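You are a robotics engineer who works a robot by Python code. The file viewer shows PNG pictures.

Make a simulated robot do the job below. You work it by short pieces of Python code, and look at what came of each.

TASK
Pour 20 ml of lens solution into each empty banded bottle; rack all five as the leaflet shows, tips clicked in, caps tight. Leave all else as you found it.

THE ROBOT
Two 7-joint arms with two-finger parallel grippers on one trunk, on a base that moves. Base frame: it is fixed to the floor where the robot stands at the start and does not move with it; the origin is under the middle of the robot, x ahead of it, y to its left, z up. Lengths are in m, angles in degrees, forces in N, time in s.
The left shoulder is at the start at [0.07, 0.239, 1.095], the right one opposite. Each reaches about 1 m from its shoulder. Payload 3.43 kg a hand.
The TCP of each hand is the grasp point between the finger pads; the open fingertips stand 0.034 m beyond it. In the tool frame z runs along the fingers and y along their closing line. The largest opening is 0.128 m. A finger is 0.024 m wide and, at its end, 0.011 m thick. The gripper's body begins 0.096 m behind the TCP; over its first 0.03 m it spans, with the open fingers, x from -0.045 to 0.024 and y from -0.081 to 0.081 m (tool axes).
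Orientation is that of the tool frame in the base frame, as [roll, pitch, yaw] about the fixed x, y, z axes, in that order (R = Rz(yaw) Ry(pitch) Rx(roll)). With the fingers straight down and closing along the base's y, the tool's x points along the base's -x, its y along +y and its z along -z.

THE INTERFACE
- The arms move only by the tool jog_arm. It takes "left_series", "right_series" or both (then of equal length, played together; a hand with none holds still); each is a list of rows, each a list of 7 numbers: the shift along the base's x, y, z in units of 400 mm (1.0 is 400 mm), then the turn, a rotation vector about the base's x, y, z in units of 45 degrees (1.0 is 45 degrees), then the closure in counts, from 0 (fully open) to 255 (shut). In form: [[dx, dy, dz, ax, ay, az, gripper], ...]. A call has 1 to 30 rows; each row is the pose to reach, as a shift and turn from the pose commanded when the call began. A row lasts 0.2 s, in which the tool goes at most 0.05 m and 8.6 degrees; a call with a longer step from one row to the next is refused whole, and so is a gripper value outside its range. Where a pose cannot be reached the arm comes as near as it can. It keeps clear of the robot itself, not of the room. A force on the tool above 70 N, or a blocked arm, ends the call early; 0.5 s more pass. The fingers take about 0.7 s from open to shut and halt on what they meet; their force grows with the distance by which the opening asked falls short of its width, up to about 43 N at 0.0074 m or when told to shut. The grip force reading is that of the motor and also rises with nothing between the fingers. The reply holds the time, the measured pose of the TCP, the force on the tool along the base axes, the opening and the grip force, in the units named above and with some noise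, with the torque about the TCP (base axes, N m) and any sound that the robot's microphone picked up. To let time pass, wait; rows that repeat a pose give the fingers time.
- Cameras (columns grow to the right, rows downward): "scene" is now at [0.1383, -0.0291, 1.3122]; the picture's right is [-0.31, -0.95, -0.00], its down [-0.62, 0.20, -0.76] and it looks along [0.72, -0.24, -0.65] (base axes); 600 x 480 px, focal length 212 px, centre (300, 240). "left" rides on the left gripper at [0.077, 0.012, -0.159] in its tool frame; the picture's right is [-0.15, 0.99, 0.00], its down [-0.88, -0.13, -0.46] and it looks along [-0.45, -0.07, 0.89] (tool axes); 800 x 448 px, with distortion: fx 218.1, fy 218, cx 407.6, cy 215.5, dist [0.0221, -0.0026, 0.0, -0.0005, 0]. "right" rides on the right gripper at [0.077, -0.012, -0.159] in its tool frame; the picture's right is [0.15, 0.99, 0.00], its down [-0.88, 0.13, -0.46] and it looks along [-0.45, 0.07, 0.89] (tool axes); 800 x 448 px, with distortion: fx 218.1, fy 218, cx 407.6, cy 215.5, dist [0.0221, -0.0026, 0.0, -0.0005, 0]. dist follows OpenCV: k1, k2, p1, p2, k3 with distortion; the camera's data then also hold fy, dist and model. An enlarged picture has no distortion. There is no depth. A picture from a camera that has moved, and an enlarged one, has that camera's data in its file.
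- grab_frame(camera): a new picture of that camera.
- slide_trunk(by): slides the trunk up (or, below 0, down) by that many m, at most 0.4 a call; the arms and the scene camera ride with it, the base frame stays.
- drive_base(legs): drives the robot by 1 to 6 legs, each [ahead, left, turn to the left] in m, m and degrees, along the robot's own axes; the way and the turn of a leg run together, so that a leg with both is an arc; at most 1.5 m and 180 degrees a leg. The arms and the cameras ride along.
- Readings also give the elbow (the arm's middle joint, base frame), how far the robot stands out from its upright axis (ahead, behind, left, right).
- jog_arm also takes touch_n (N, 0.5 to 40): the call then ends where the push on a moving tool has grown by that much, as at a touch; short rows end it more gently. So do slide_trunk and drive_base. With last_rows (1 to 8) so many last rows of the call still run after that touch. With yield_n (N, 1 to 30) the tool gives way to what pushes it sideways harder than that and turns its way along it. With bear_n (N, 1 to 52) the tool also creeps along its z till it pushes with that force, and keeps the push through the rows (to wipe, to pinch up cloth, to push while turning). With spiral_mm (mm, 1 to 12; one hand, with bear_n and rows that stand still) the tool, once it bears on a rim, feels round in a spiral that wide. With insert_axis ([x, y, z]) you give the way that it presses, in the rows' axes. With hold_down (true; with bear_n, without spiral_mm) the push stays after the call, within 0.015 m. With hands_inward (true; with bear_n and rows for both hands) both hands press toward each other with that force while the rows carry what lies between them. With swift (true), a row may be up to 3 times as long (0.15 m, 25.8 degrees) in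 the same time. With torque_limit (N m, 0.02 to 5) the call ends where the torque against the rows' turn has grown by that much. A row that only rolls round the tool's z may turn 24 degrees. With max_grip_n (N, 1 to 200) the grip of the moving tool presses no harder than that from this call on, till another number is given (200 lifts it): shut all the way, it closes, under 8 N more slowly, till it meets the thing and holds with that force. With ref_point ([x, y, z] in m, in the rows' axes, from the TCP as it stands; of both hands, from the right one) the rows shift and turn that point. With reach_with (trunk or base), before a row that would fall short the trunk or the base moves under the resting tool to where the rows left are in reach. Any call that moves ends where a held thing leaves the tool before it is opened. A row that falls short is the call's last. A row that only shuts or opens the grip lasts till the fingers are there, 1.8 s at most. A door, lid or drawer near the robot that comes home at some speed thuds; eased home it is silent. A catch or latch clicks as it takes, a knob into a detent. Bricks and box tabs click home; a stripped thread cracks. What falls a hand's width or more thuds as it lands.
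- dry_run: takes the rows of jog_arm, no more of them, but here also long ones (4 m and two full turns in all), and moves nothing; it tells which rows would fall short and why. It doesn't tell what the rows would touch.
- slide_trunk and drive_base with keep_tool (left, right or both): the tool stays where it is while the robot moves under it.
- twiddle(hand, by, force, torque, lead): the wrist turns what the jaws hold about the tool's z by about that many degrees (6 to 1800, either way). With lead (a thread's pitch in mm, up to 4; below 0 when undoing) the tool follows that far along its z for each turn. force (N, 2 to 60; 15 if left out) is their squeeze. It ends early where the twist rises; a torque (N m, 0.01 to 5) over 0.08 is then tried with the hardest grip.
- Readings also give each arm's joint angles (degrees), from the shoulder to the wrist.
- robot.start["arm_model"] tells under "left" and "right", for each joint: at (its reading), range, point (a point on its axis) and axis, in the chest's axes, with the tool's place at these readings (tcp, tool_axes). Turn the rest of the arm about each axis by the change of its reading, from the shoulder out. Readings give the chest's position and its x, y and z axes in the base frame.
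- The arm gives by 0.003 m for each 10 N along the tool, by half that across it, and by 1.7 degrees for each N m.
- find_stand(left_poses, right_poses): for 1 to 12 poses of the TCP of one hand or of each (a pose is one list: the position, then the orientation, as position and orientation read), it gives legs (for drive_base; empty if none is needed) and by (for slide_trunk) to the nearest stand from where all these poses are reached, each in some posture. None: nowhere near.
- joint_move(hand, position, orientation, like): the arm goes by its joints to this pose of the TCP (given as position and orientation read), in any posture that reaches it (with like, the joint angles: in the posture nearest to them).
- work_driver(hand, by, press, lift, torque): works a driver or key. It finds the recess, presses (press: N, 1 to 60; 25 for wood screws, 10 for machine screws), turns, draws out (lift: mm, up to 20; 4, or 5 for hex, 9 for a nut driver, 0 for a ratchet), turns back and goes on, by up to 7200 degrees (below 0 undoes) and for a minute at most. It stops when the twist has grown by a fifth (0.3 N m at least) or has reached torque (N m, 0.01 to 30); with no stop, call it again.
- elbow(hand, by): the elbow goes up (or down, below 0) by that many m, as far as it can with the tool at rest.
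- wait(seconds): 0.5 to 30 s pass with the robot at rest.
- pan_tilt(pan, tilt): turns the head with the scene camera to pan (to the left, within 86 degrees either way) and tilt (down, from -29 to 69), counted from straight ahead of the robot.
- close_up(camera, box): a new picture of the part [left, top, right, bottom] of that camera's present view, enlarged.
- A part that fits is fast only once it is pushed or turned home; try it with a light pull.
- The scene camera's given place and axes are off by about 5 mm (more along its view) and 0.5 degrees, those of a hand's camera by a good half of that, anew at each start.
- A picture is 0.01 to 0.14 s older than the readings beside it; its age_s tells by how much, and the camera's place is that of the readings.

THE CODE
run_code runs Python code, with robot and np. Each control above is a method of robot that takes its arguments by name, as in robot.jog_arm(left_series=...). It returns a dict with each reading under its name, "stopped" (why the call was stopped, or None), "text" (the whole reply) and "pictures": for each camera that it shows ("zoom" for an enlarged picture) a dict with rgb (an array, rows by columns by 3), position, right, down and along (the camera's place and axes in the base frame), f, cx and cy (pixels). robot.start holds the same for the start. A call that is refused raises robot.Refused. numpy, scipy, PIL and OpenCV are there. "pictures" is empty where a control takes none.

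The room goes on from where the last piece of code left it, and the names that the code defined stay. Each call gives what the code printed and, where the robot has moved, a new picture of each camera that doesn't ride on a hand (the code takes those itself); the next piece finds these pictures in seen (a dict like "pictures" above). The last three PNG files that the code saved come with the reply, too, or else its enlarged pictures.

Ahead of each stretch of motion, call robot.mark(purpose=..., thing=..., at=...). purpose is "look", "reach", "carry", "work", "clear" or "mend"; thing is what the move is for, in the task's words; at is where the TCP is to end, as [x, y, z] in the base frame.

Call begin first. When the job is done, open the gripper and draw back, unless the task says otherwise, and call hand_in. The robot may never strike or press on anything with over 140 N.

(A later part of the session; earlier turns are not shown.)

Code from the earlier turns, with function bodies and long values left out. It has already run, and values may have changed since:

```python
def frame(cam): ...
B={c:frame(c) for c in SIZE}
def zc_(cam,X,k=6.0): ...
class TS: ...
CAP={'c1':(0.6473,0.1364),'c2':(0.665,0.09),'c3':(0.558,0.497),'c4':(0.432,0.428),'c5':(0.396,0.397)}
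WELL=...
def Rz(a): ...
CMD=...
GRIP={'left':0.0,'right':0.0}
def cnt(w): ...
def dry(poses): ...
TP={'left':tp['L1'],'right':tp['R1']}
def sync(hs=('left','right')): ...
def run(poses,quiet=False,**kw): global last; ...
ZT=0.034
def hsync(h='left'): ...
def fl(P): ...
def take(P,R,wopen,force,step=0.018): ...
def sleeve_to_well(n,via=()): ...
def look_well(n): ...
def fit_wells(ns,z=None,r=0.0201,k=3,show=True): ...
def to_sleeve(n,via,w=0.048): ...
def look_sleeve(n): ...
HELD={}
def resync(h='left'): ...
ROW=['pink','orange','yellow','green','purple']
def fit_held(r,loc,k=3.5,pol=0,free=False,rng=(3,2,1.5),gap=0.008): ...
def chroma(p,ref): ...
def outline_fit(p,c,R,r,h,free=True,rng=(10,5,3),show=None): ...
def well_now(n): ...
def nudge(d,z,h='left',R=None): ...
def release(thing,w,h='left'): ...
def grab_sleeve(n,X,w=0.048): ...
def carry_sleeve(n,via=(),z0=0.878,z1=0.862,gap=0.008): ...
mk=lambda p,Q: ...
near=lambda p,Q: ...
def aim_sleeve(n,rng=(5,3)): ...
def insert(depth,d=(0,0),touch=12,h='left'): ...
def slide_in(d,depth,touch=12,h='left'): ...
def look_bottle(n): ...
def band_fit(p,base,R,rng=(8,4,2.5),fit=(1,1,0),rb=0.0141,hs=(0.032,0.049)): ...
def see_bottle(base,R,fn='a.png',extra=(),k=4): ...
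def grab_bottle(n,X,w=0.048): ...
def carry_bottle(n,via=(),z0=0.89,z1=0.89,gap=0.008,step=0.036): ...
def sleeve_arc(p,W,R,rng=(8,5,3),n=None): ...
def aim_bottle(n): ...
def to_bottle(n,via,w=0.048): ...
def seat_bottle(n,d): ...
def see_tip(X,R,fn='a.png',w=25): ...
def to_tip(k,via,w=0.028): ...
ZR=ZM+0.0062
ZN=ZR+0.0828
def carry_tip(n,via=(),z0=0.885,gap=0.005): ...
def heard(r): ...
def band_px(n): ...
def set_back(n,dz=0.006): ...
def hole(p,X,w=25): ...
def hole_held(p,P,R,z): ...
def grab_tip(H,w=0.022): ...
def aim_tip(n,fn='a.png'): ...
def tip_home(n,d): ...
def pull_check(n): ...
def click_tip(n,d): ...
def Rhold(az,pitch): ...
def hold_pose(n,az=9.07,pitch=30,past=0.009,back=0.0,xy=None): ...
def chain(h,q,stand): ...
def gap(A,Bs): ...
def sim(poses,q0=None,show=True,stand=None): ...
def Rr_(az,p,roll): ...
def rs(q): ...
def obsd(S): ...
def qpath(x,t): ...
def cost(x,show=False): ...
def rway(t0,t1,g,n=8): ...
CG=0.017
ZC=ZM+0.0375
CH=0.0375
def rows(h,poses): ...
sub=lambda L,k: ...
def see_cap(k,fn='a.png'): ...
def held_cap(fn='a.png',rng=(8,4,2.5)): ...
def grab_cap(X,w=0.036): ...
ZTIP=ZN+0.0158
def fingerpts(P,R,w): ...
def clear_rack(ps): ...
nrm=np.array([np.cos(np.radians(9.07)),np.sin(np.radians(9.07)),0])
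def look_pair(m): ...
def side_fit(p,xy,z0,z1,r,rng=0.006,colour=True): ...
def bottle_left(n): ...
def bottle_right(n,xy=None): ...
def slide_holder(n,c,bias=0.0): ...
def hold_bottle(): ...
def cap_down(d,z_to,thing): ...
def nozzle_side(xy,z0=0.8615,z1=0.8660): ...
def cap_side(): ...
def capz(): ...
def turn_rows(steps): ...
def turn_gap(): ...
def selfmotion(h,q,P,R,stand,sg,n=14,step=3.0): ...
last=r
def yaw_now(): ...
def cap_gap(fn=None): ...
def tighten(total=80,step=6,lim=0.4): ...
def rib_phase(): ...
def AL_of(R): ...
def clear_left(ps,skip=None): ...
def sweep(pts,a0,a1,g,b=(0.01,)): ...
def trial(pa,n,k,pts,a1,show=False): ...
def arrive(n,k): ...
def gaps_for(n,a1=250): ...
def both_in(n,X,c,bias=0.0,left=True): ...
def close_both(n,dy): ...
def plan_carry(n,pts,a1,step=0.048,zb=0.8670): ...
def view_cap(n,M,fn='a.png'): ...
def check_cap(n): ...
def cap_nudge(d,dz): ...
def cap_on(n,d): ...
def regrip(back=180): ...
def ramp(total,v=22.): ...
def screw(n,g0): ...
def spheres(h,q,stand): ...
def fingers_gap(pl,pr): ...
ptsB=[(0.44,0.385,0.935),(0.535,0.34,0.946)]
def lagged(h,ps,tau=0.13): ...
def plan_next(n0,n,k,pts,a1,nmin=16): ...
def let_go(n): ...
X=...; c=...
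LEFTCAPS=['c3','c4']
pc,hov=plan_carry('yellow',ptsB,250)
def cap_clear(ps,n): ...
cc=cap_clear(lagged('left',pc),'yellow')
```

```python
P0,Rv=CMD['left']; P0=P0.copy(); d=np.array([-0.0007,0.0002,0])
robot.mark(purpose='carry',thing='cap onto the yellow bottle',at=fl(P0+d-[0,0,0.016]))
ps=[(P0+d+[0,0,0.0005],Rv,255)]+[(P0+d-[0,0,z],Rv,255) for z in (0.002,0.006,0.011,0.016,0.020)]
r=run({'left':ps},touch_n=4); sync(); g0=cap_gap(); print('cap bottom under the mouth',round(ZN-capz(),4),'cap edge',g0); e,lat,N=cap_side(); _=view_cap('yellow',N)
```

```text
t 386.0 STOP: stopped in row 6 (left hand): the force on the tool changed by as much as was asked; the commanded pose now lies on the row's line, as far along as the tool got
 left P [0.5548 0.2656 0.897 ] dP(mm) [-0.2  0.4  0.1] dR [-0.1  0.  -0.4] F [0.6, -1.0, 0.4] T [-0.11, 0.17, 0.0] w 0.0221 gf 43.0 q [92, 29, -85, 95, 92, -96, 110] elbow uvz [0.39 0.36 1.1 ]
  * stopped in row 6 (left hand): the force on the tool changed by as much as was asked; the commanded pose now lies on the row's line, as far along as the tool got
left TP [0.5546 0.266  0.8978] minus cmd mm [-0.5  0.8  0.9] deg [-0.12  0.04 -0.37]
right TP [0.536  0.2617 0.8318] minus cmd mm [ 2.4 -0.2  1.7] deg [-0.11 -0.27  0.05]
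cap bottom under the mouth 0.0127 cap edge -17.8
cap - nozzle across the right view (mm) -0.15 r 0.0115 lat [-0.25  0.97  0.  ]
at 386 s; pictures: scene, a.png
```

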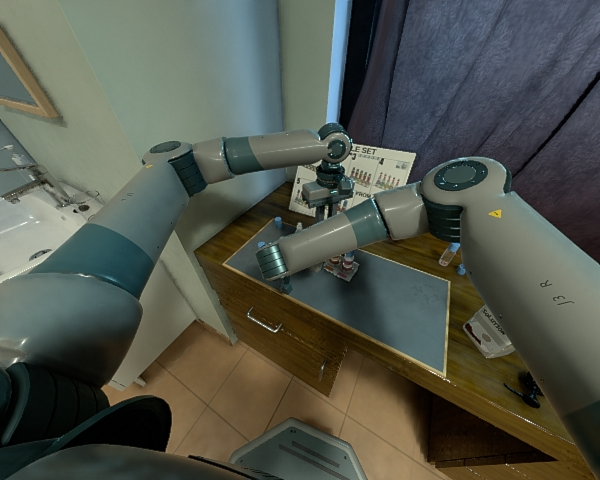

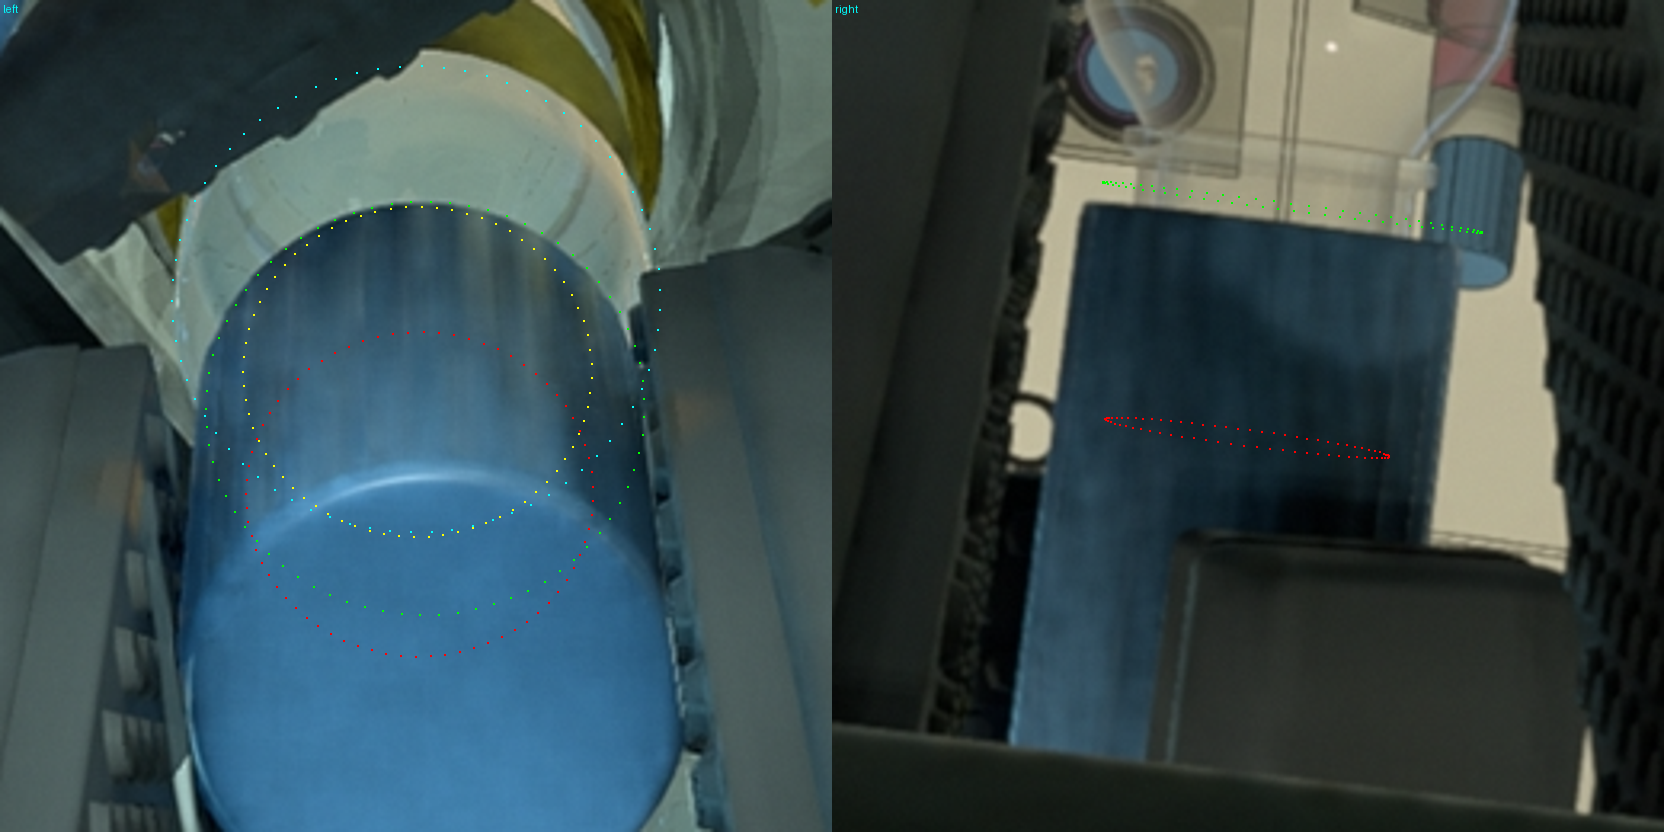

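```python
def regrip(back=180,xy=None):
    P,R=CMD['left']; g=cnt(0.031); k=int(np.ceil(back/23.3))+1; w_=np.r_[0.5,np.ones(k-2),0.5]; f=np.cumsum(w_)/w_.sum(); Q=P+[0,0,0.0015]
    if xy is not None: Q[:2]=xy
    return run({'left':[(Q,R,g)]+[(Q,Rz(back*a)@R,g) for a in f]+[(Q,Rz(back)@R,255)]*2},max_grip_n=200,quiet=True)
def screw(n,g0):
    robot.mark(purpose='work',thing='screw the cap tight on the %s bottle'%n,at=fl(TP['left'][0]-[0,0,0.005]))
    j0=yaw_now(); P0,R0=CMD['left'][0].copy(),CMD['left'][1].copy(); ref=R0@[HELD['cap'][0]-0.0001,0,0]; ref[2]=0; ps=turn_rows(ramp(j0+160))
    if np.linalg.norm(ref)<0.0005: ref=ref*0
    try: r=run({'left':ps},bear_n=5,torque_limit=0.4,**({'ref_point':fl(ref)} if ref.any() else {}))
    except robot.Refused as ex: print('refused',ex); return False
    CMD['left'][0][:2]=(P0+ref-CMD['left'][1]@R0.T@ref)[:2]
    sync(); t1=j0-yaw_now(); g1=cap_gap(); print('first stroke',round(t1),'sank',round(g0-g1,2),heard(r))
    if r['stopped'] or g0-g1<t1/360*3.2*0.7: return False
    need=538-t1; back=min(320,need+35); regrip(back,(P0+ref)[:2]); j1=yaw_now(); fast=need-55; k=int(np.ceil(fast/22))
    steps=[11]+[(fast-11)/k]*k+[15,11]+[8]*int((back-fast-26)/8)
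    r=run({'left':turn_rows(steps)},bear_n=4,torque_limit=0.45); sync(); g2=cap_gap('a.png')
    print('total',round(t1+j1-yaw_now()),'sank',round(g0-g2,2),'torques',r['left_torque'],r['right_torque'],heard(r)); return bool(r['stopped'])
ok=screw('yellow',g0)
```

```text
t 389.9
 left P [0.5557 0.2663 0.8941] dP(mm) [0.7 1.1 0. ] dR [-0.6  0.   0.1] F [-0.6, -2.4, 3.7] T [-0.24, 0.11, -0.01] w 0.0221 gf 42.9 q [88, 29, -78, 95, 89, -100, -160] elbow uvz [0.39 0.36 1.07]
left TP [0.5557 0.2664 0.8952] minus cmd mm [-0.8  0.6  1.1] deg [-0.59  0.03  0.1 ]
right TP [0.5353 0.2619 0.8312] minus cmd mm [ 1.7 -0.   1.1] deg [ 0.14 -0.02  0.04]
first stroke 270 sank 2.35 []
t 399.1 STOP: stopped in row 19 (left hand): the torque grew by the amount asked; the commanded pose is now the measured one
 left P [0.5563 0.2648 0.8921] dP(mm) [ 0.9 -1.4  0. ] dR [-0.3  0.4  0.1] F [0.5, -0.1, 0.3] T [0.08, -0.01, -0.24] w 0.0221 gf 42.6 q [86, 28, -76, 95, 88, -102, -131] elbow uvz [0.39 0.36 1.06]
  * stopped in row 19 (left hand): the torque grew by the amount asked; the commanded pose is now the measured one
left TP [0.5563 0.2651 0.8921] minus cmd mm [ 0.9 -1.1 -0. ] deg [-0.32  0.31  0.11]
right TP [0.5364 0.2614 0.8313] minus cmd mm [ 2.8 -0.5  1.2] deg [-0.16  0.27 -0.04]
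total 544 sank 4.8 torques [0.08, -0.01, -0.24] [0.0, 0.07, 0.3] []
at 399 s; pictures: scene, a.png
```

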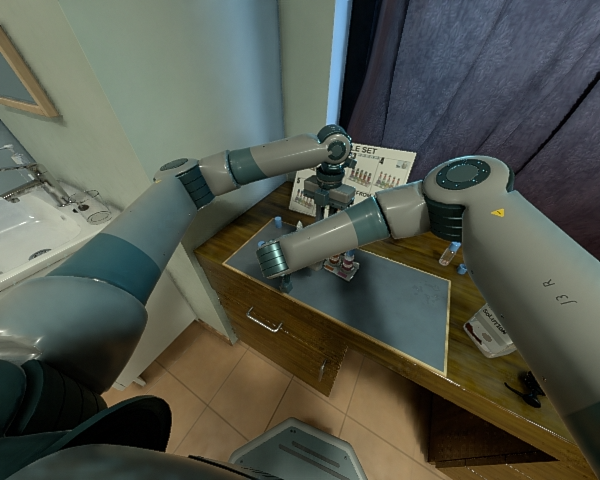

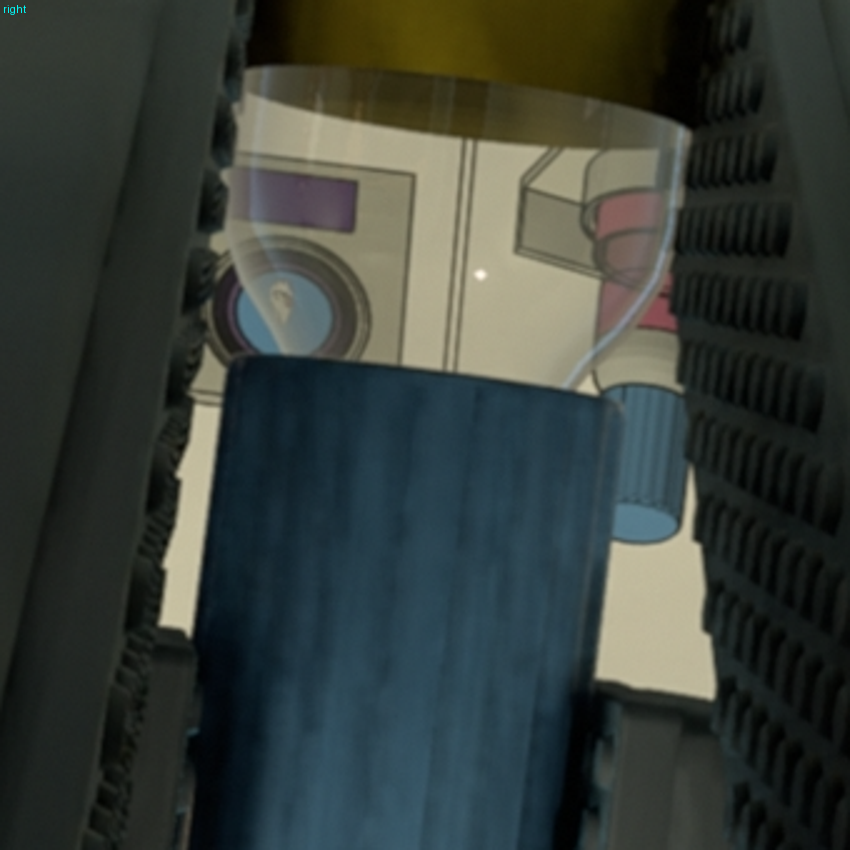

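```python
let_go('yellow'); st=(0.0439,-0.1212,25.9,last['chest position'][2]-1.0935)
ptsA=[(0.53,0.385,0.934),(0.455,0.425,0.905),(*CAP['c4'][:2],0.875)]
ptsB=[(0.465,0.425,0.94),(0.535,0.375,0.948)]
pa=plan_next('yellow','green','c4',ptsA,80); cl=clear_left(lagged('left',pa['left'])); cr=clear_rack(lagged('right',pa['right'])); print(cl[:12],cl[12:].min(),cr.min(),fingers_gap(pa['left'],pa['right']))
trial(pa,'green','c4',ptsB,255); dry(pa)
```

```text
left TP [0.555  0.266  0.8918] minus cmd mm [-1.3  0.9 -0.3] deg [-0.08  0.06  0.44]
right TP [0.5379 0.2614 0.8312] minus cmd mm [ 1.4  0.  -0.1] deg [ 0.24 -0.35 -0.5 ]
[0.005 0.005 0.005 0.005 0.005 0.005 0.005 0.005 0.005 0.005 0.005 0.009] 0.011 0.002 [0.02  0.032 0.047 0.05  0.053 0.057 0.067 0.077 0.082 0.082 0.083 0.085 0.079 0.075 0.07  0.069]
rows 16 worst: arms 0.046 big bottle 0.129 wall 0.030 ik 0.0000
rows 7 worst: arms 0.034 big bottle 0.127 wall 0.033 ik 0.0000
rows 25 worst: arms 0.035 big bottle 0.127 wall 0.031 ik 0.0000
[ 104.   32. -100.   93.  102.  -87.  108.] [  88.  -16. -108.   88.   38. -104.  121.] 25
turning gap 0.044
every row is in reach
at 400 s; pictures: scene
```

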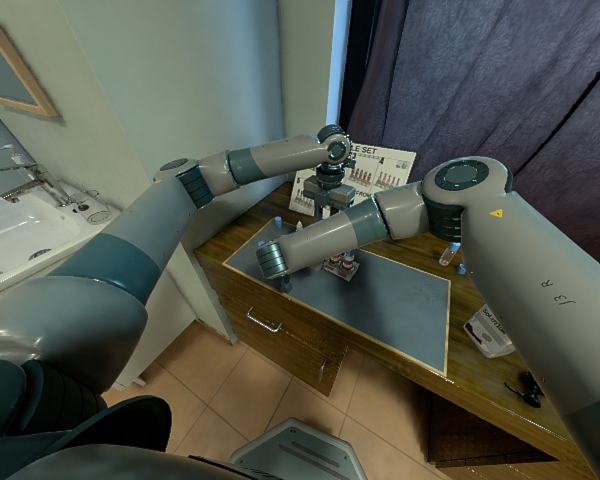

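```python
robot.mark(purpose='reach',thing='blue screw cap, the right hand moving to the green bottle',at=fl([*CAP['c4'][:2],ZC+ZT-CG]))
r=run(pa); X,c=arrive('green','c4'); _=gaps_for('green')
```

```text
t 404.0
 left P [0.4294 0.4253 0.8476] dP(mm) [0.7 0.7 1.5] dR [-0.4  0.1 -0.1] F [1.1, -0.5, -0.8] T [0.02, 0.03, -0.01] w 0.0413 gf 0.0 q [84, 54, -80, 106, 88, -95, -75] elbow uvz [0.25 0.48 1.06]
 right P [0.4874 0.2989 0.8541] dP(mm) [ 0.3 -0.2 -0.5] dR [0. 0. 0.] F [-0.3, -0.8, 0.5] T [0.0, 0.05, -0.02] w 0.0341 gf 0.1 q [99, -21, -114, 92, 52, -102, 132] elbow uvz [ 0.47 -0.11  1.13]
left TP [0.4295 0.4249 0.8473] minus cmd mm [0.8 0.3 1.2] deg [-0.27  0.08 -0.06]
right TP [0.4864 0.2995 0.8538] minus cmd mm [-0.6  0.4 -0.8] deg [-0.02  0.04 -0.06]
cap top in tool [-0.6  1.7 41.2] 0.26 shift [ 2.3 -0.8  0. ]
bottle in right tool [-1.  -0.5 73.1] 0.0135 shift [ 0. -0.]
   yellow [  0.1 -46.7  71.3] 0.0135
   purple [-1.1 46.1 73.2] 0.0134
[  96.  -19. -117.   88.   49.  -96.  129.] [0.493 0.019 1.111] turning gap 0.05
at 404 s; pictures: scene, a.png, b.png
```

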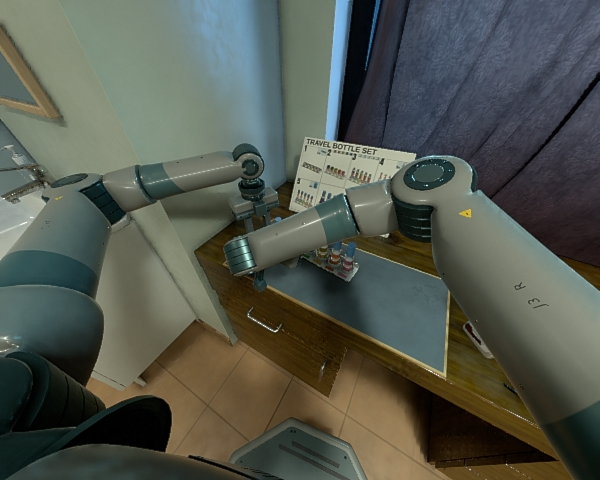

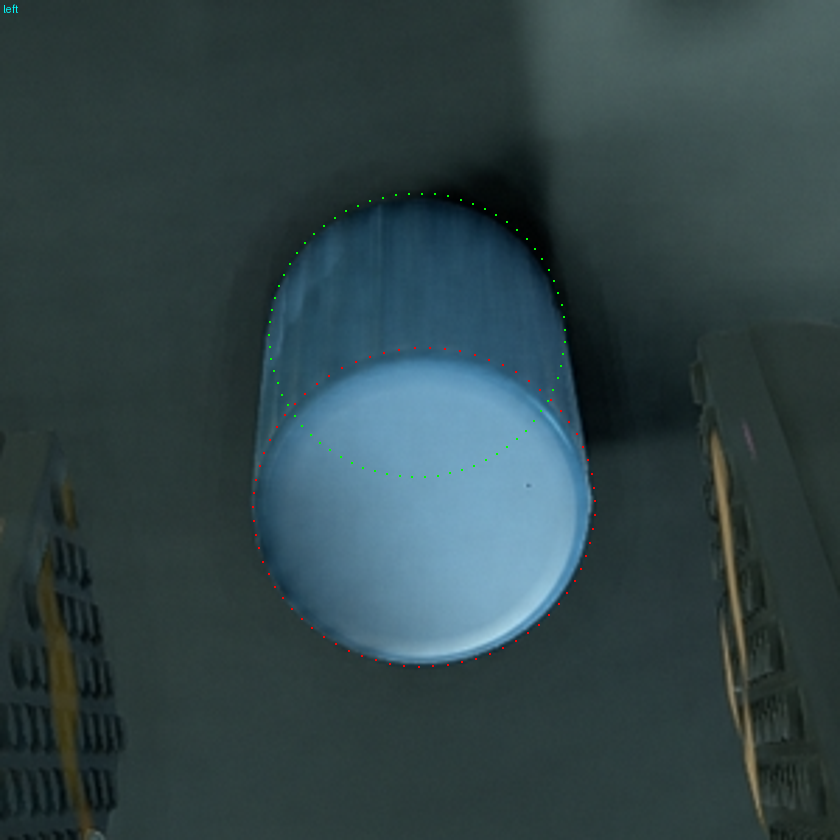

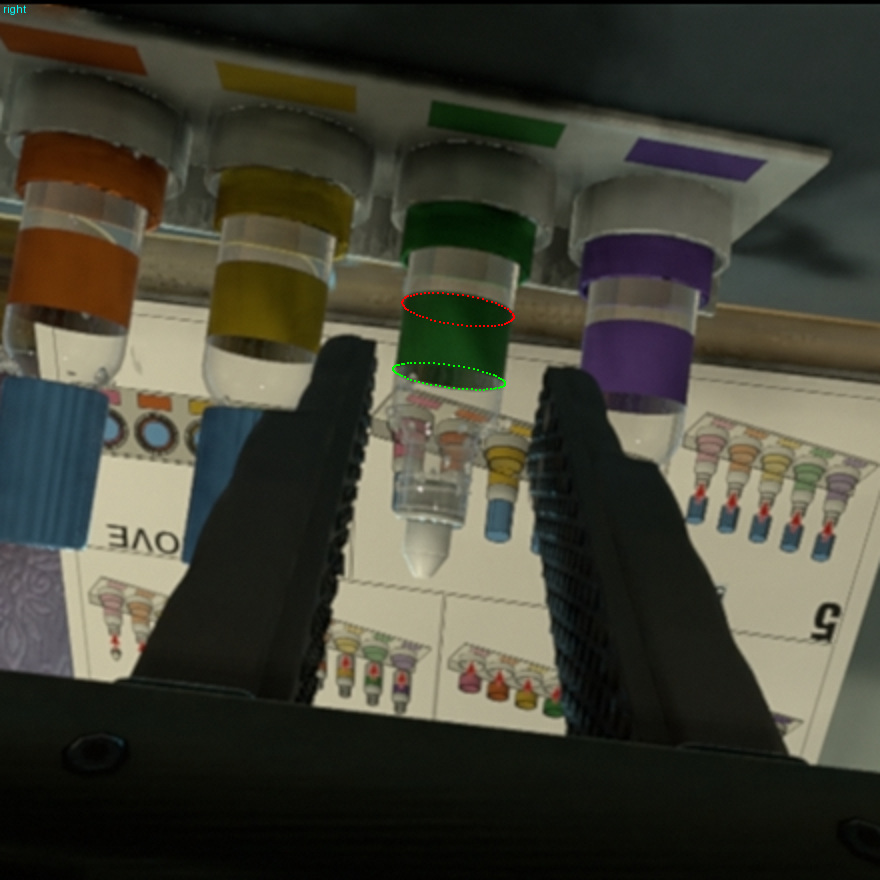

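```python
t=TS(2,150,3)
for m in ('orange','yellow','green','purple'):
    Xc=np.array([*WELL[m],ZR+0.037]); q=zc_('right',Xc,6); t.add(q,Xc,[],m)
t.save('a.png')
B['scene']=frame('scene'); t=TS(1,120,4); Xc=np.array([*WELL['orange'],ZR+0.05]); q=zc_('scene',Xc,6); t.add(q,Xc,[]); t.save('b.png')
```

```text
at 404 s; pictures: a.png, b.png
```

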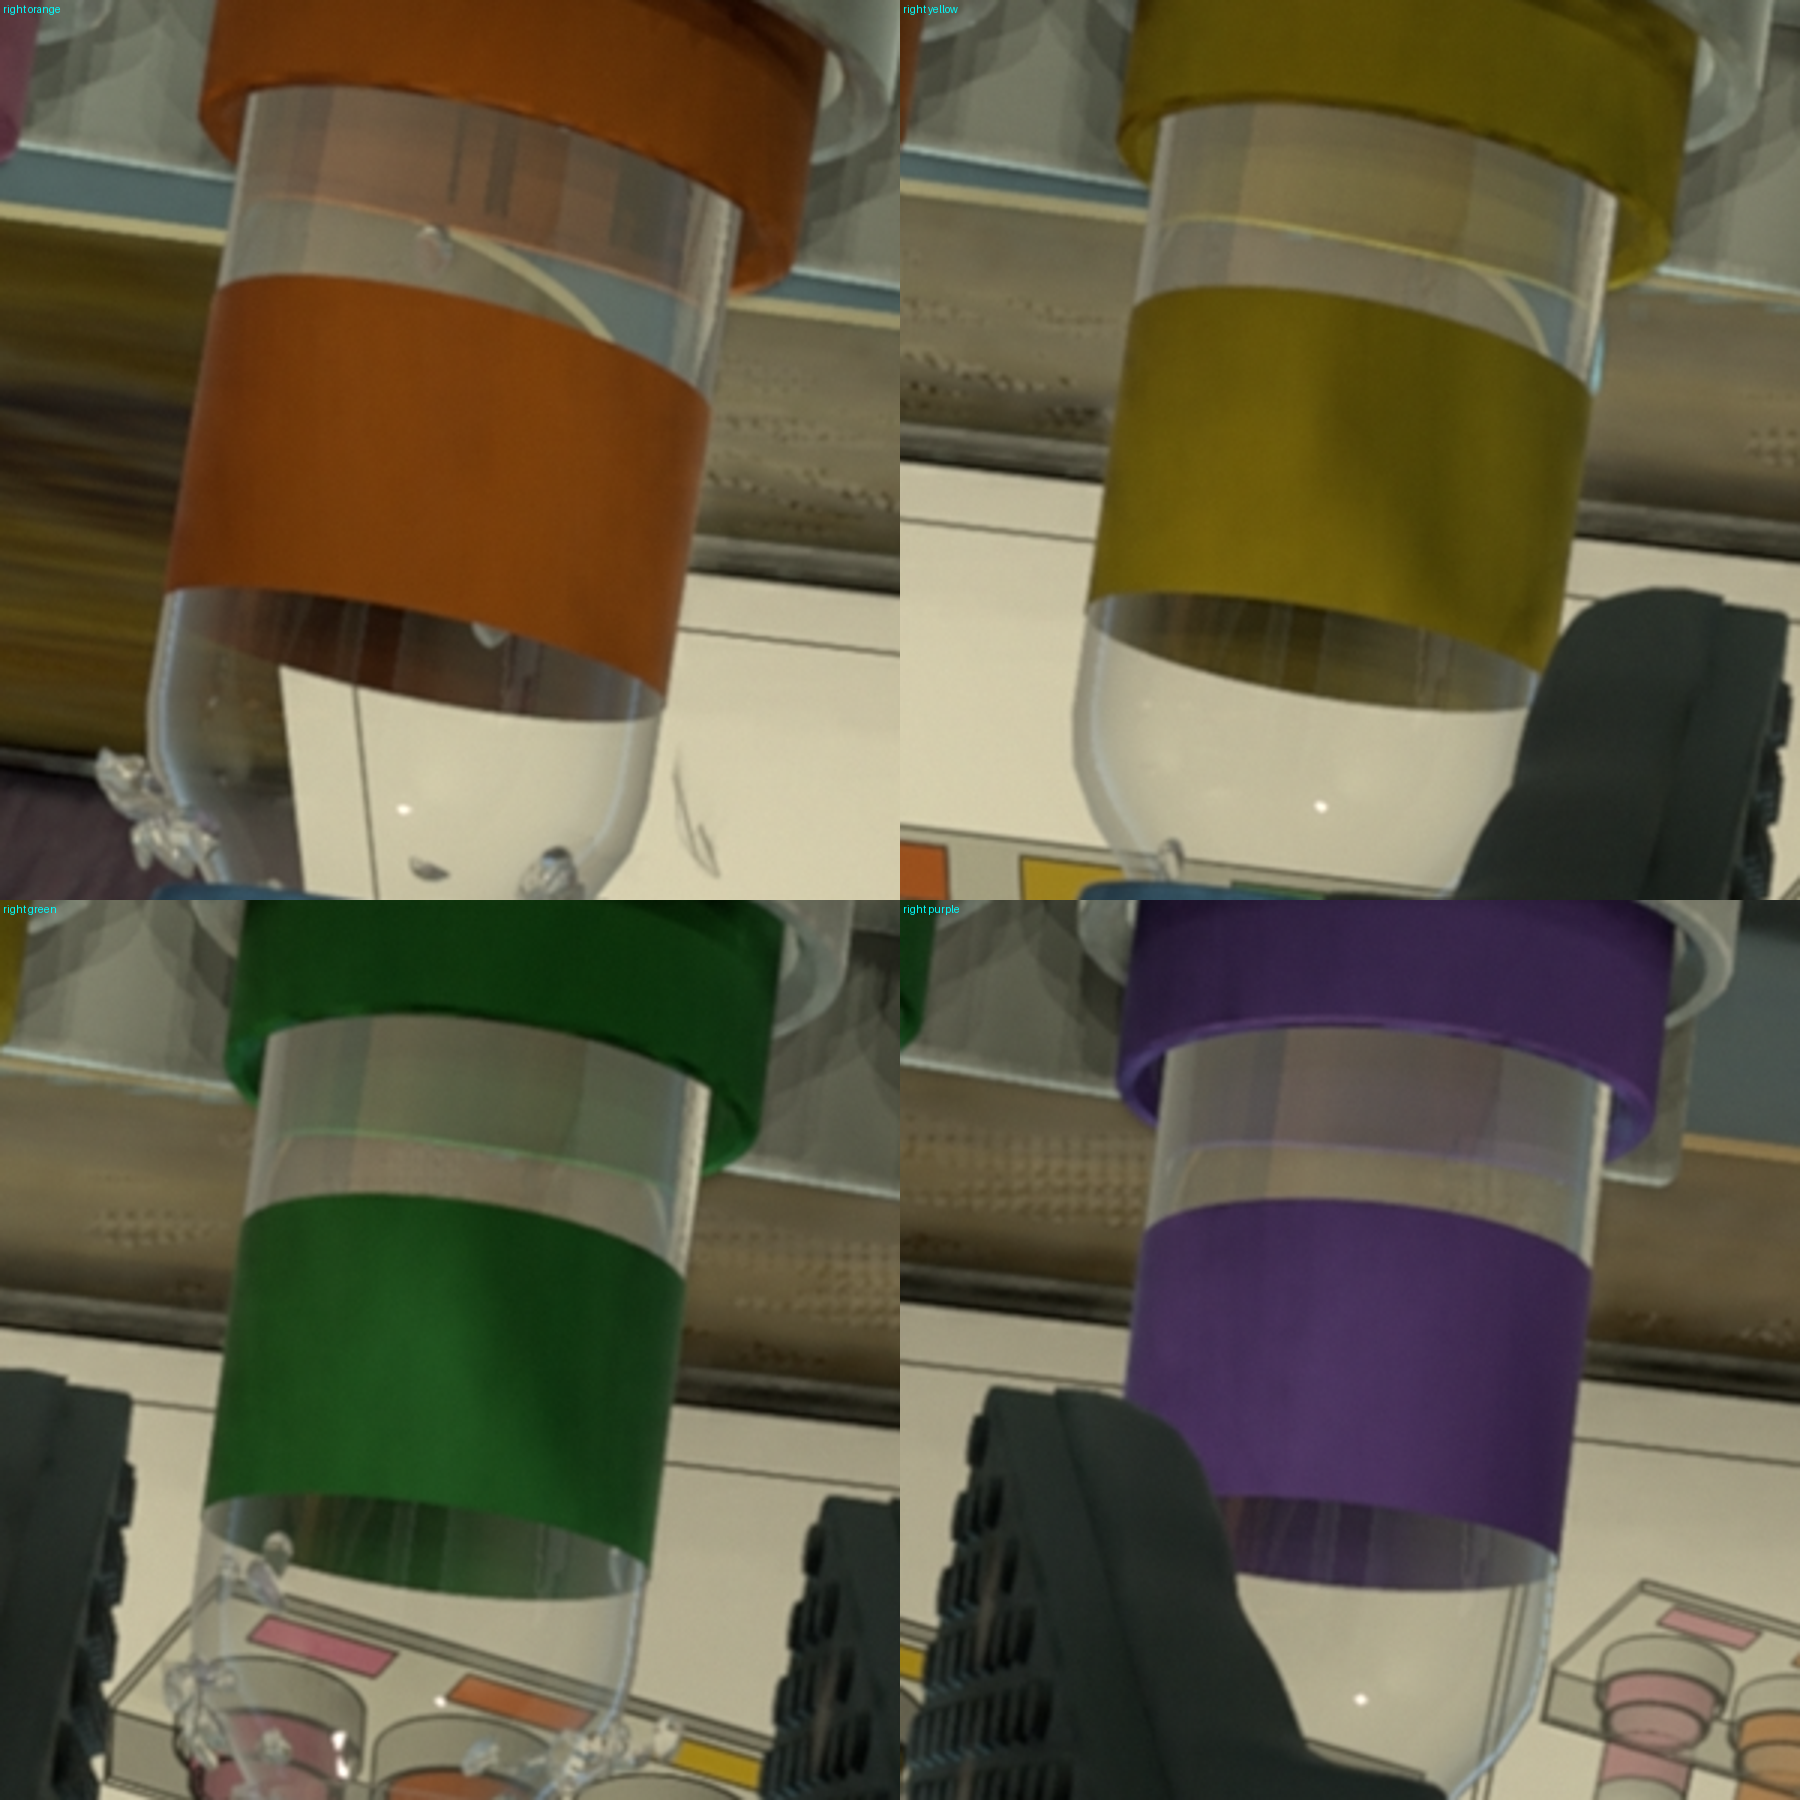

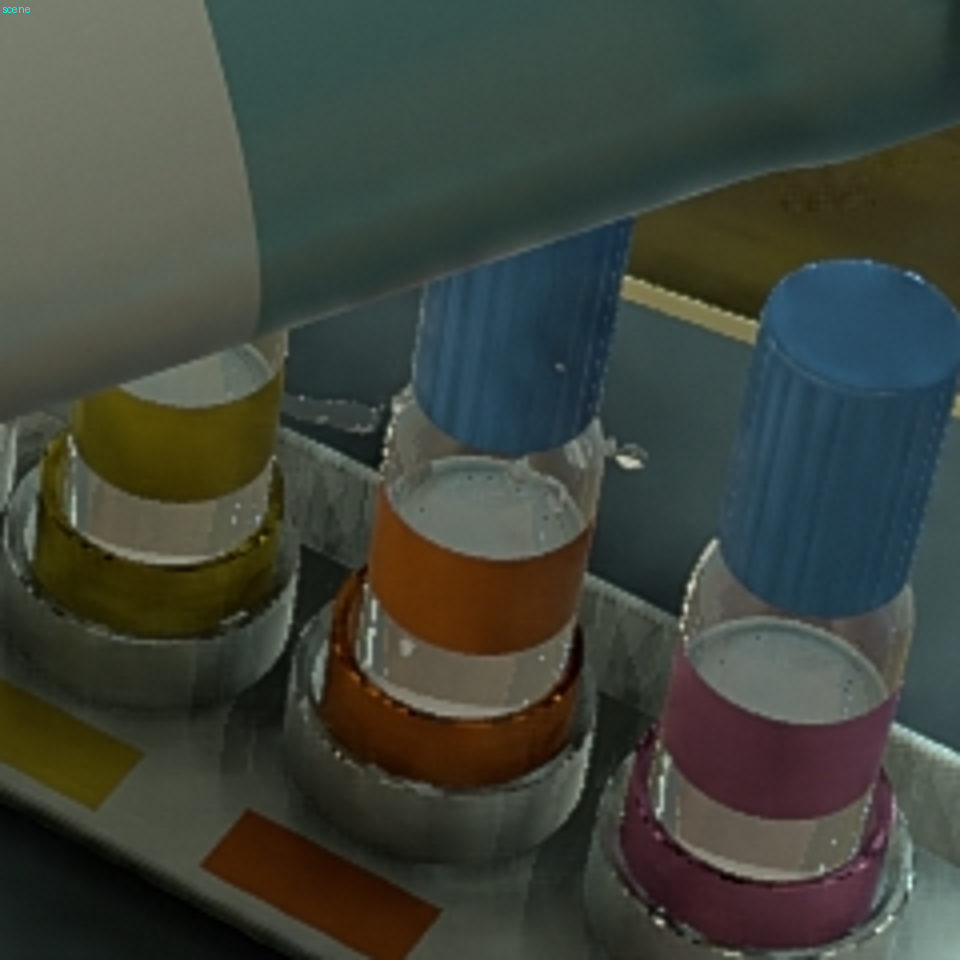

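```python
r,l,lc=both_in('green',X,c,0.0005)
```

```text
t 406.6
 left P [0.4308 0.4243 0.8227] dP(mm) [-0.2  0.5 -0.9] dR [ 0.2  0.1 -0.1] F [0.7, -1.0, 1.1] T [0.01, 0.01, 0.01] w 0.0335 gf 0.1 q [82, 53, -81, 106, 85, -94, -74] elbow uvz [0.25 0.48 1.04]
 right P [0.5273 0.3072 0.8302] dP(mm) [ 0.4 -0.1  0.1] dR [0.  0.  0.1] F [-1.0, 0.2, 0.3] T [0.02, -0.03, -0.01] w 0.0341 gf 0.1 q [97, -20, -117, 88, 49, -97, 129] elbow uvz [ 0.48 -0.12  1.11]
left TP [0.4317 0.424  0.8231] minus cmd mm [ 0.8  0.2 -0.5] deg [ 0.25 -0.01 -0.14]
right TP [0.5261 0.3077 0.8309] minus cmd mm [-0.8  0.3  0.8] deg [-0.01  0.01  0.01]
bottle axis in right tool [ 0.3 -1.6 26.6] 0.0134
cap in left tool [ 0.7 -1.6 17. ]
at 407 s; pictures: scene, b.png, a.png
```

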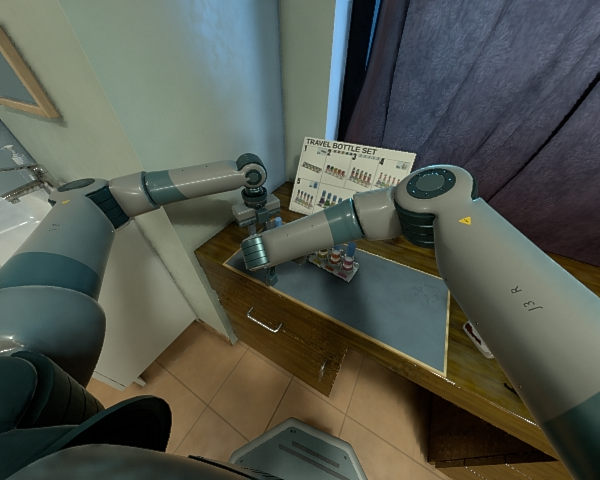

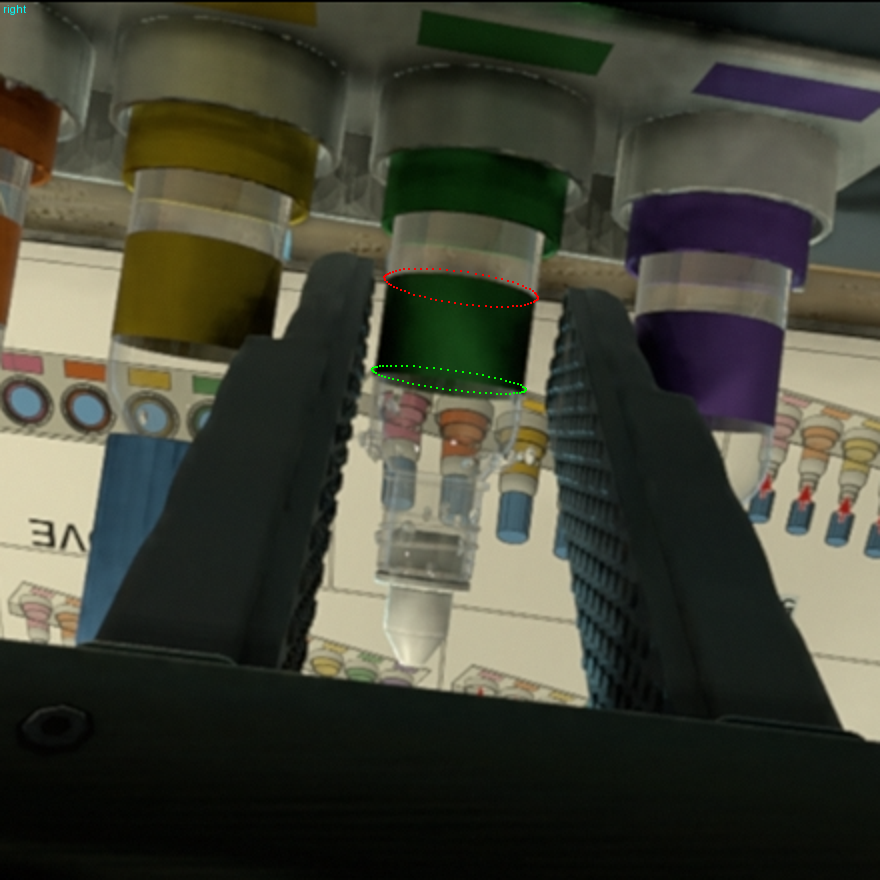

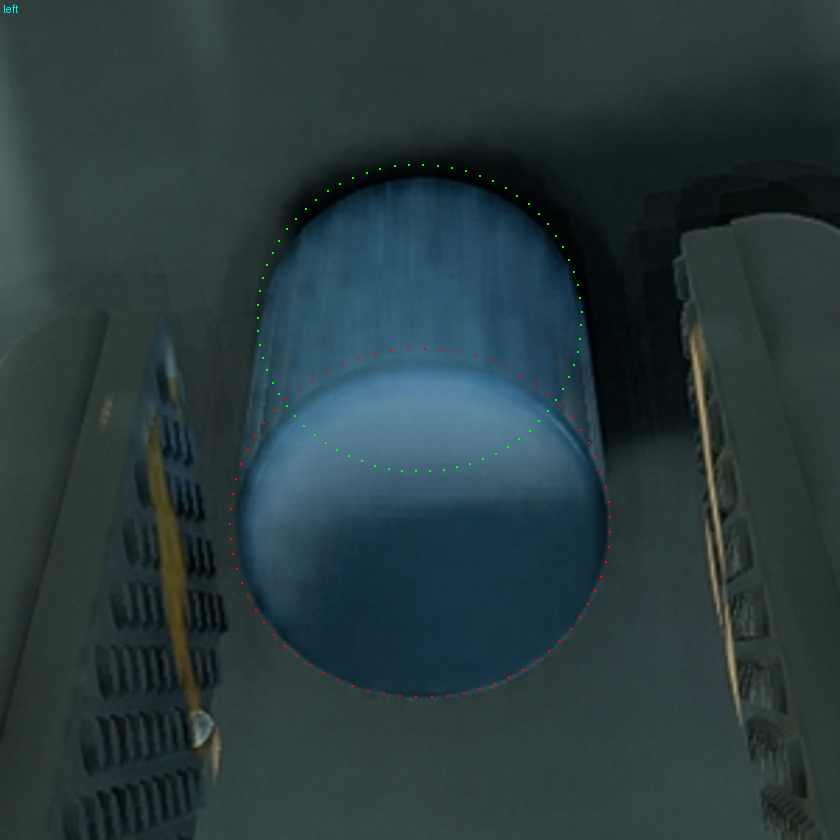

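```python
def close_both(n,dy,dl=0.0):
    Pl,Rl=CMD['left']; Pr,Rr=CMD['right']; T=Pr+Rr[:,1]*dy; Tl=Pl+Rl[:,1]*dl
    L=[(Tl,Rl,255)]*2; Rw=[(T,Rr,255)]*2
    if max(abs(dy),abs(dl))>0.0008: L=[(Tl,Rl,GRIP['left'])]+L; Rw=[(T,Rr,GRIP['right'])]+Rw
    r=run({'left':L,'right':Rw},max_grip_n=200); sync(); resync('left')
    P,R=TP['left']; HELD['cap'][1]=0; HELD['cap'][2]=P[2]-ZC; l,e=held_cap(None,rng=(8,4,2.5)); HELD['cap']=l; print('cap in left tool',(l*1000).round(2))
    P,R=TP['right']; a=(0.817-P[2])/R[2,2]; ax=P+R[:,2]*a; ax[:2]+=nrm[:2]*((np.array(WELL[n])-ax[:2])@nrm[:2])
    nozzle_side(ax[:2])
    if abs(HELD['noz'][1])>0.0008: print('nozzle fit doubtful'); HELD['noz'][1]=-0.0001
    return r
r=close_both('green',-0.0016,-0.0012); LEFTCAPS=['c3']
pc,hov=plan_carry('green',ptsB,255); sim({'left':pc},show=False); cc=cap_clear(lagged('left',pc),'green'); fg=fingers_gap(pc,[(*CMD['right'],255)]*len(pc)); print(cc.min(),fg.min())
if cc.min()>0.006 and fg.min()>0.02:
    robot.mark(purpose='carry',thing='cap onto the green bottle',at=fl(hov-[0,0,0.022]))
    r=run({'left':pc}); e,lat,N,p,bot=check_cap('green')
```

```text
t 407.5
 left P [0.4308 0.4236 0.8226] dP(mm) [ 1.  -0.4 -1. ] dR [ 0.1  0.1 -0.1] F [-0.14, -0.07, -0.02] T [-0.01, 0.01, -0.01] w 0.0224 gf 43.2 q [82, 54, -81, 106, 85, -94, -74] elbow uvz [0.25 0.49 1.05]
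 right P [0.5271 0.3063 0.8307] dP(mm) [-0.1  0.5  0.6] dR [-0.1 -0.1 -0.1] F [-0.01, -0.09, 0.16] T [0.0, -0.02, 0.0] w 0.0265 gf 43.0 q [97, -19, -117, 88, 49, -97, 130] elbow uvz [ 0.48 -0.12  1.11]
left TP [0.4301 0.4235 0.8231] minus cmd mm [ 0.4 -0.5 -0.5] deg [ 0.17  0.08 -0.17]
right TP [0.5262 0.3072 0.8306] minus cmd mm [-1.1  1.4  0.5] deg [-0.13 -0.06 -0.07]
cap in left tool [ 0.49  0.02 16.98]
nozzle in right tool [-40.3    0.23   2.22] r 0.0056
rows 25 worst: arms 0.032 big bottle 0.172 wall 0.030 ik 0.0000
0.005 0.034
at 408 s; pictures: scene, 1282_zoom.png, 1283_zoom.png
```

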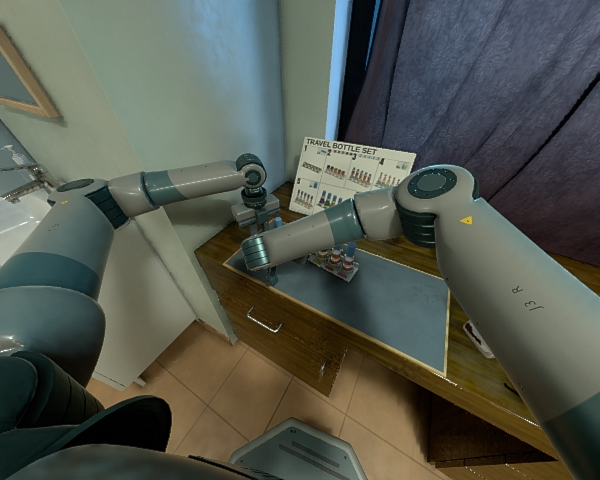

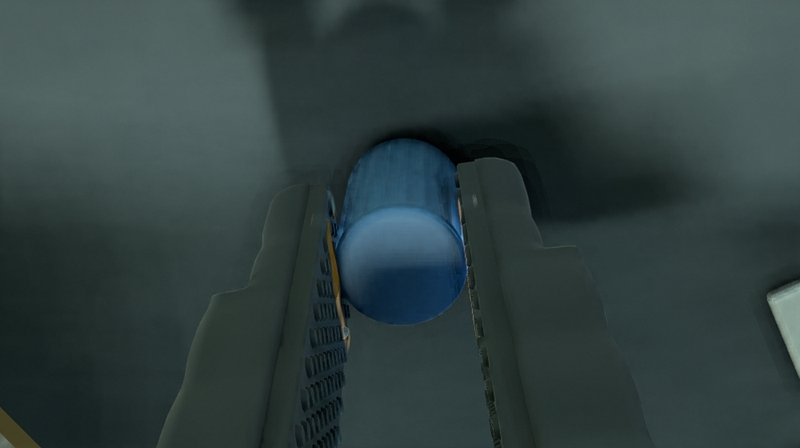

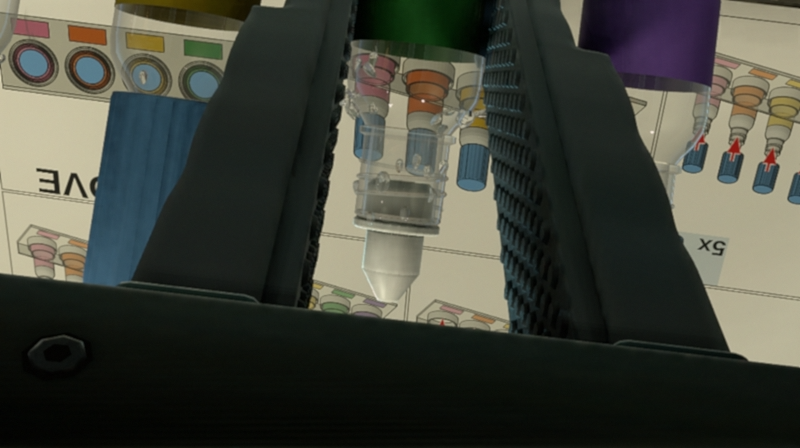

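```python
lg=lagged('left',pc); i=int(cc.argmin()); b=lg[i][0]+lg[i][1]@(HELD['cap']+[0,0,CH]); off=np.linalg.norm(b[:2]-WELL['green']); print(i,len(cc),'off axis',off,'above tip',b[2]-ZTIP,cc[-28:])
if off<0.005:
    robot.mark(purpose='carry',thing='cap onto the green bottle',at=fl(hov-[0,0,0.022]))
    r=run({'left':pc}); e,lat,N,p,bot=check_cap('green')
```

```text
97 108 off axis 0.0023559272806398072 above tip 0.004726458575528225 [0.015 0.015 0.015 0.015 0.015 0.015 0.015 0.014 0.014 0.015 0.016 0.017 0.017 0.015 0.013 0.01  0.007 0.005 0.02  0.021 0.021 0.021 0.021 0.021
 0.021 0.021 0.021 0.021]
t 413.1
 left P [0.5491 0.3132 0.9198] dP(mm) [ 0.6  0.9 -1.7] dR [-0.5  0.1  0.1] F [-0.8, 0.4, 0.0] T [0.01, 0.0, 0.0] w 0.0224 gf 42.4 q [93, 33, -82, 92, 93, -100, 109] elbow uvz [0.37 0.38 1.1 ]
left TP [0.5492 0.3133 0.9202] minus cmd mm [ 0.8  1.1 -1.3] deg [-0.52  0.18  0.14]
right TP [0.5263 0.3071 0.8306] minus cmd mm [-1.   1.3  0.5] deg [-0.16 -0.07 -0.12]
cap - nozzle across the right view (mm) 1.35 r 0.0117 lat [-0.24  0.97  0.  ]
cap - nozzle by poses [0.5 0.6 1.7] left right-axis [-0.92  0.39  0.  ]
at 413 s; pictures: scene, a.png
```

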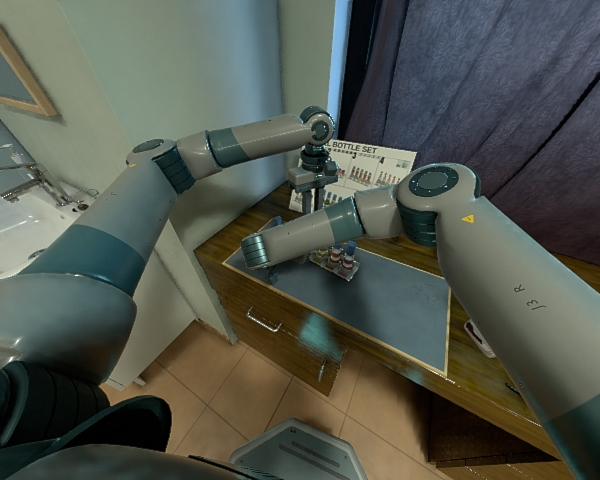

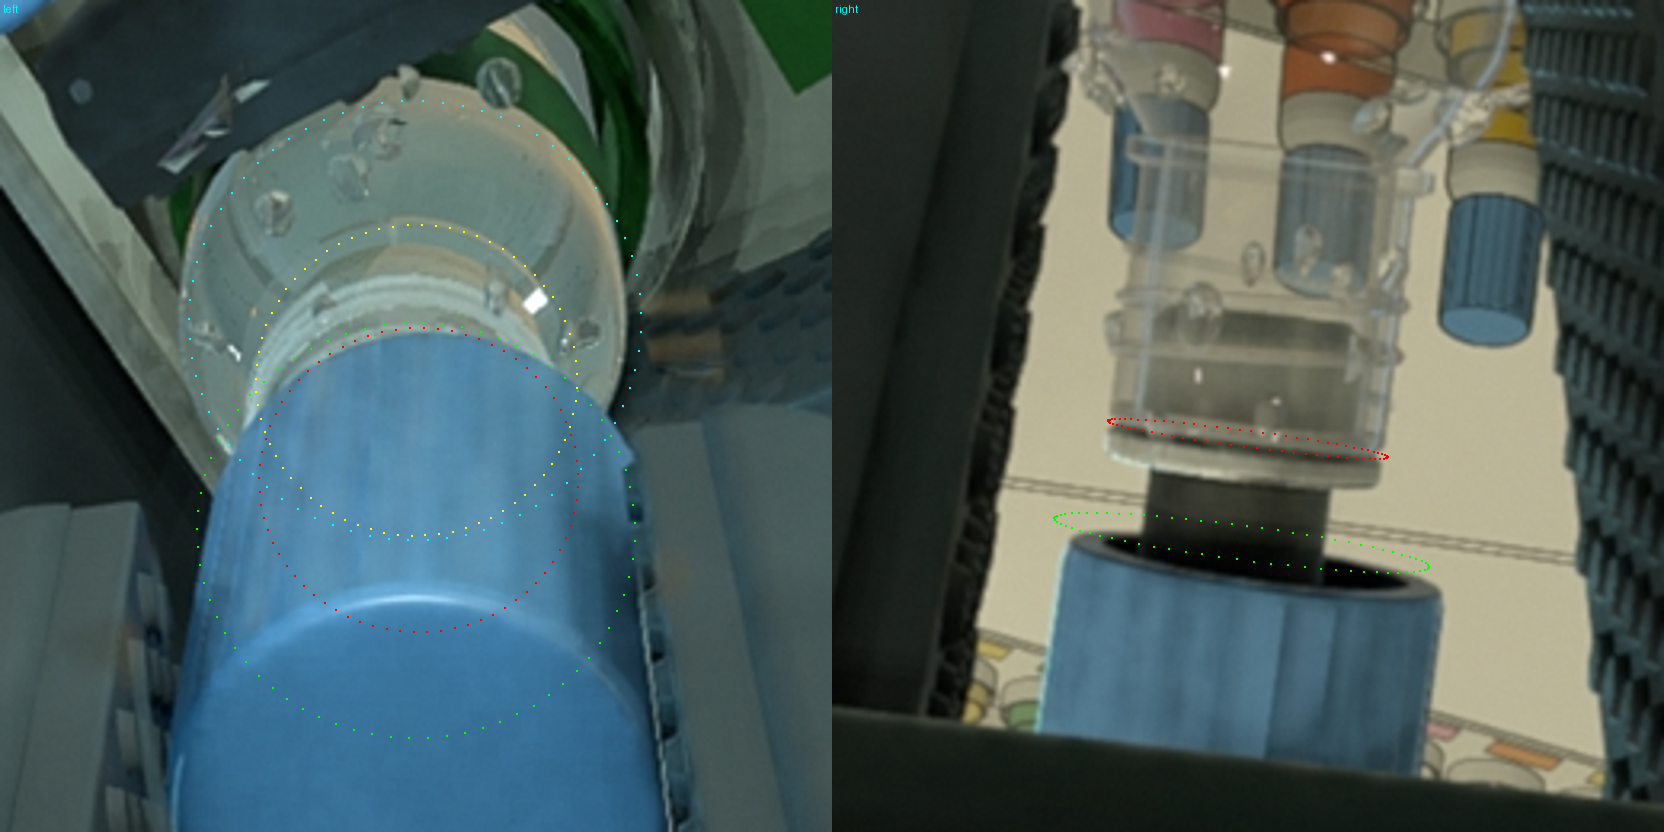

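```python
g0=cap_on('green',(-0.0004,0.0011))
```

```text
t 414.7 STOP: stopped in row 5 (left hand): the force on the tool changed by as much as was asked; the commanded pose now lies on the row's line, as far along as the tool got
 left P [0.5492 0.3121 0.9126] dP(mm) [ 0.3  0.9 -0.1] dR [-0.6  0.1  0.1] F [0.0, 0.1, 0.7] T [-0.02, -0.03, -0.02] w 0.0222 gf 42.9 q [92, 33, -82, 93, 92, -99, 109] elbow uvz [0.37 0.38 1.1 ]
  * stopped in row 5 (left hand): the force on the tool changed by as much as was asked; the commanded pose now lies on the row's line, as far along as the tool got
left TP [0.5489 0.3118 0.9125] minus cmd mm [ 0.1  0.6 -0.2] deg [-0.64  0.09  0.06]
right TP [0.5261 0.3072 0.8304] minus cmd mm [-1.1  1.5  0.3] deg [-0.2   0.   -0.05]
cap bottom under the mouth -0.0004 [] cap edge -27.6 forces [0.0, 0.1, 0.7] [-0.6, 0.1, -1.1]
cap - nozzle across the right view (mm) 0.1 r 0.0117 lat [-0.24  0.97  0.  ]
[0.063 0.059 0.058 0.061 0.059 0.068 0.08  0.075 0.068 0.063 0.059 0.058 0.061 0.065 0.072 0.08  0.075 0.068]
at 415 s; pictures: scene, a.png
```

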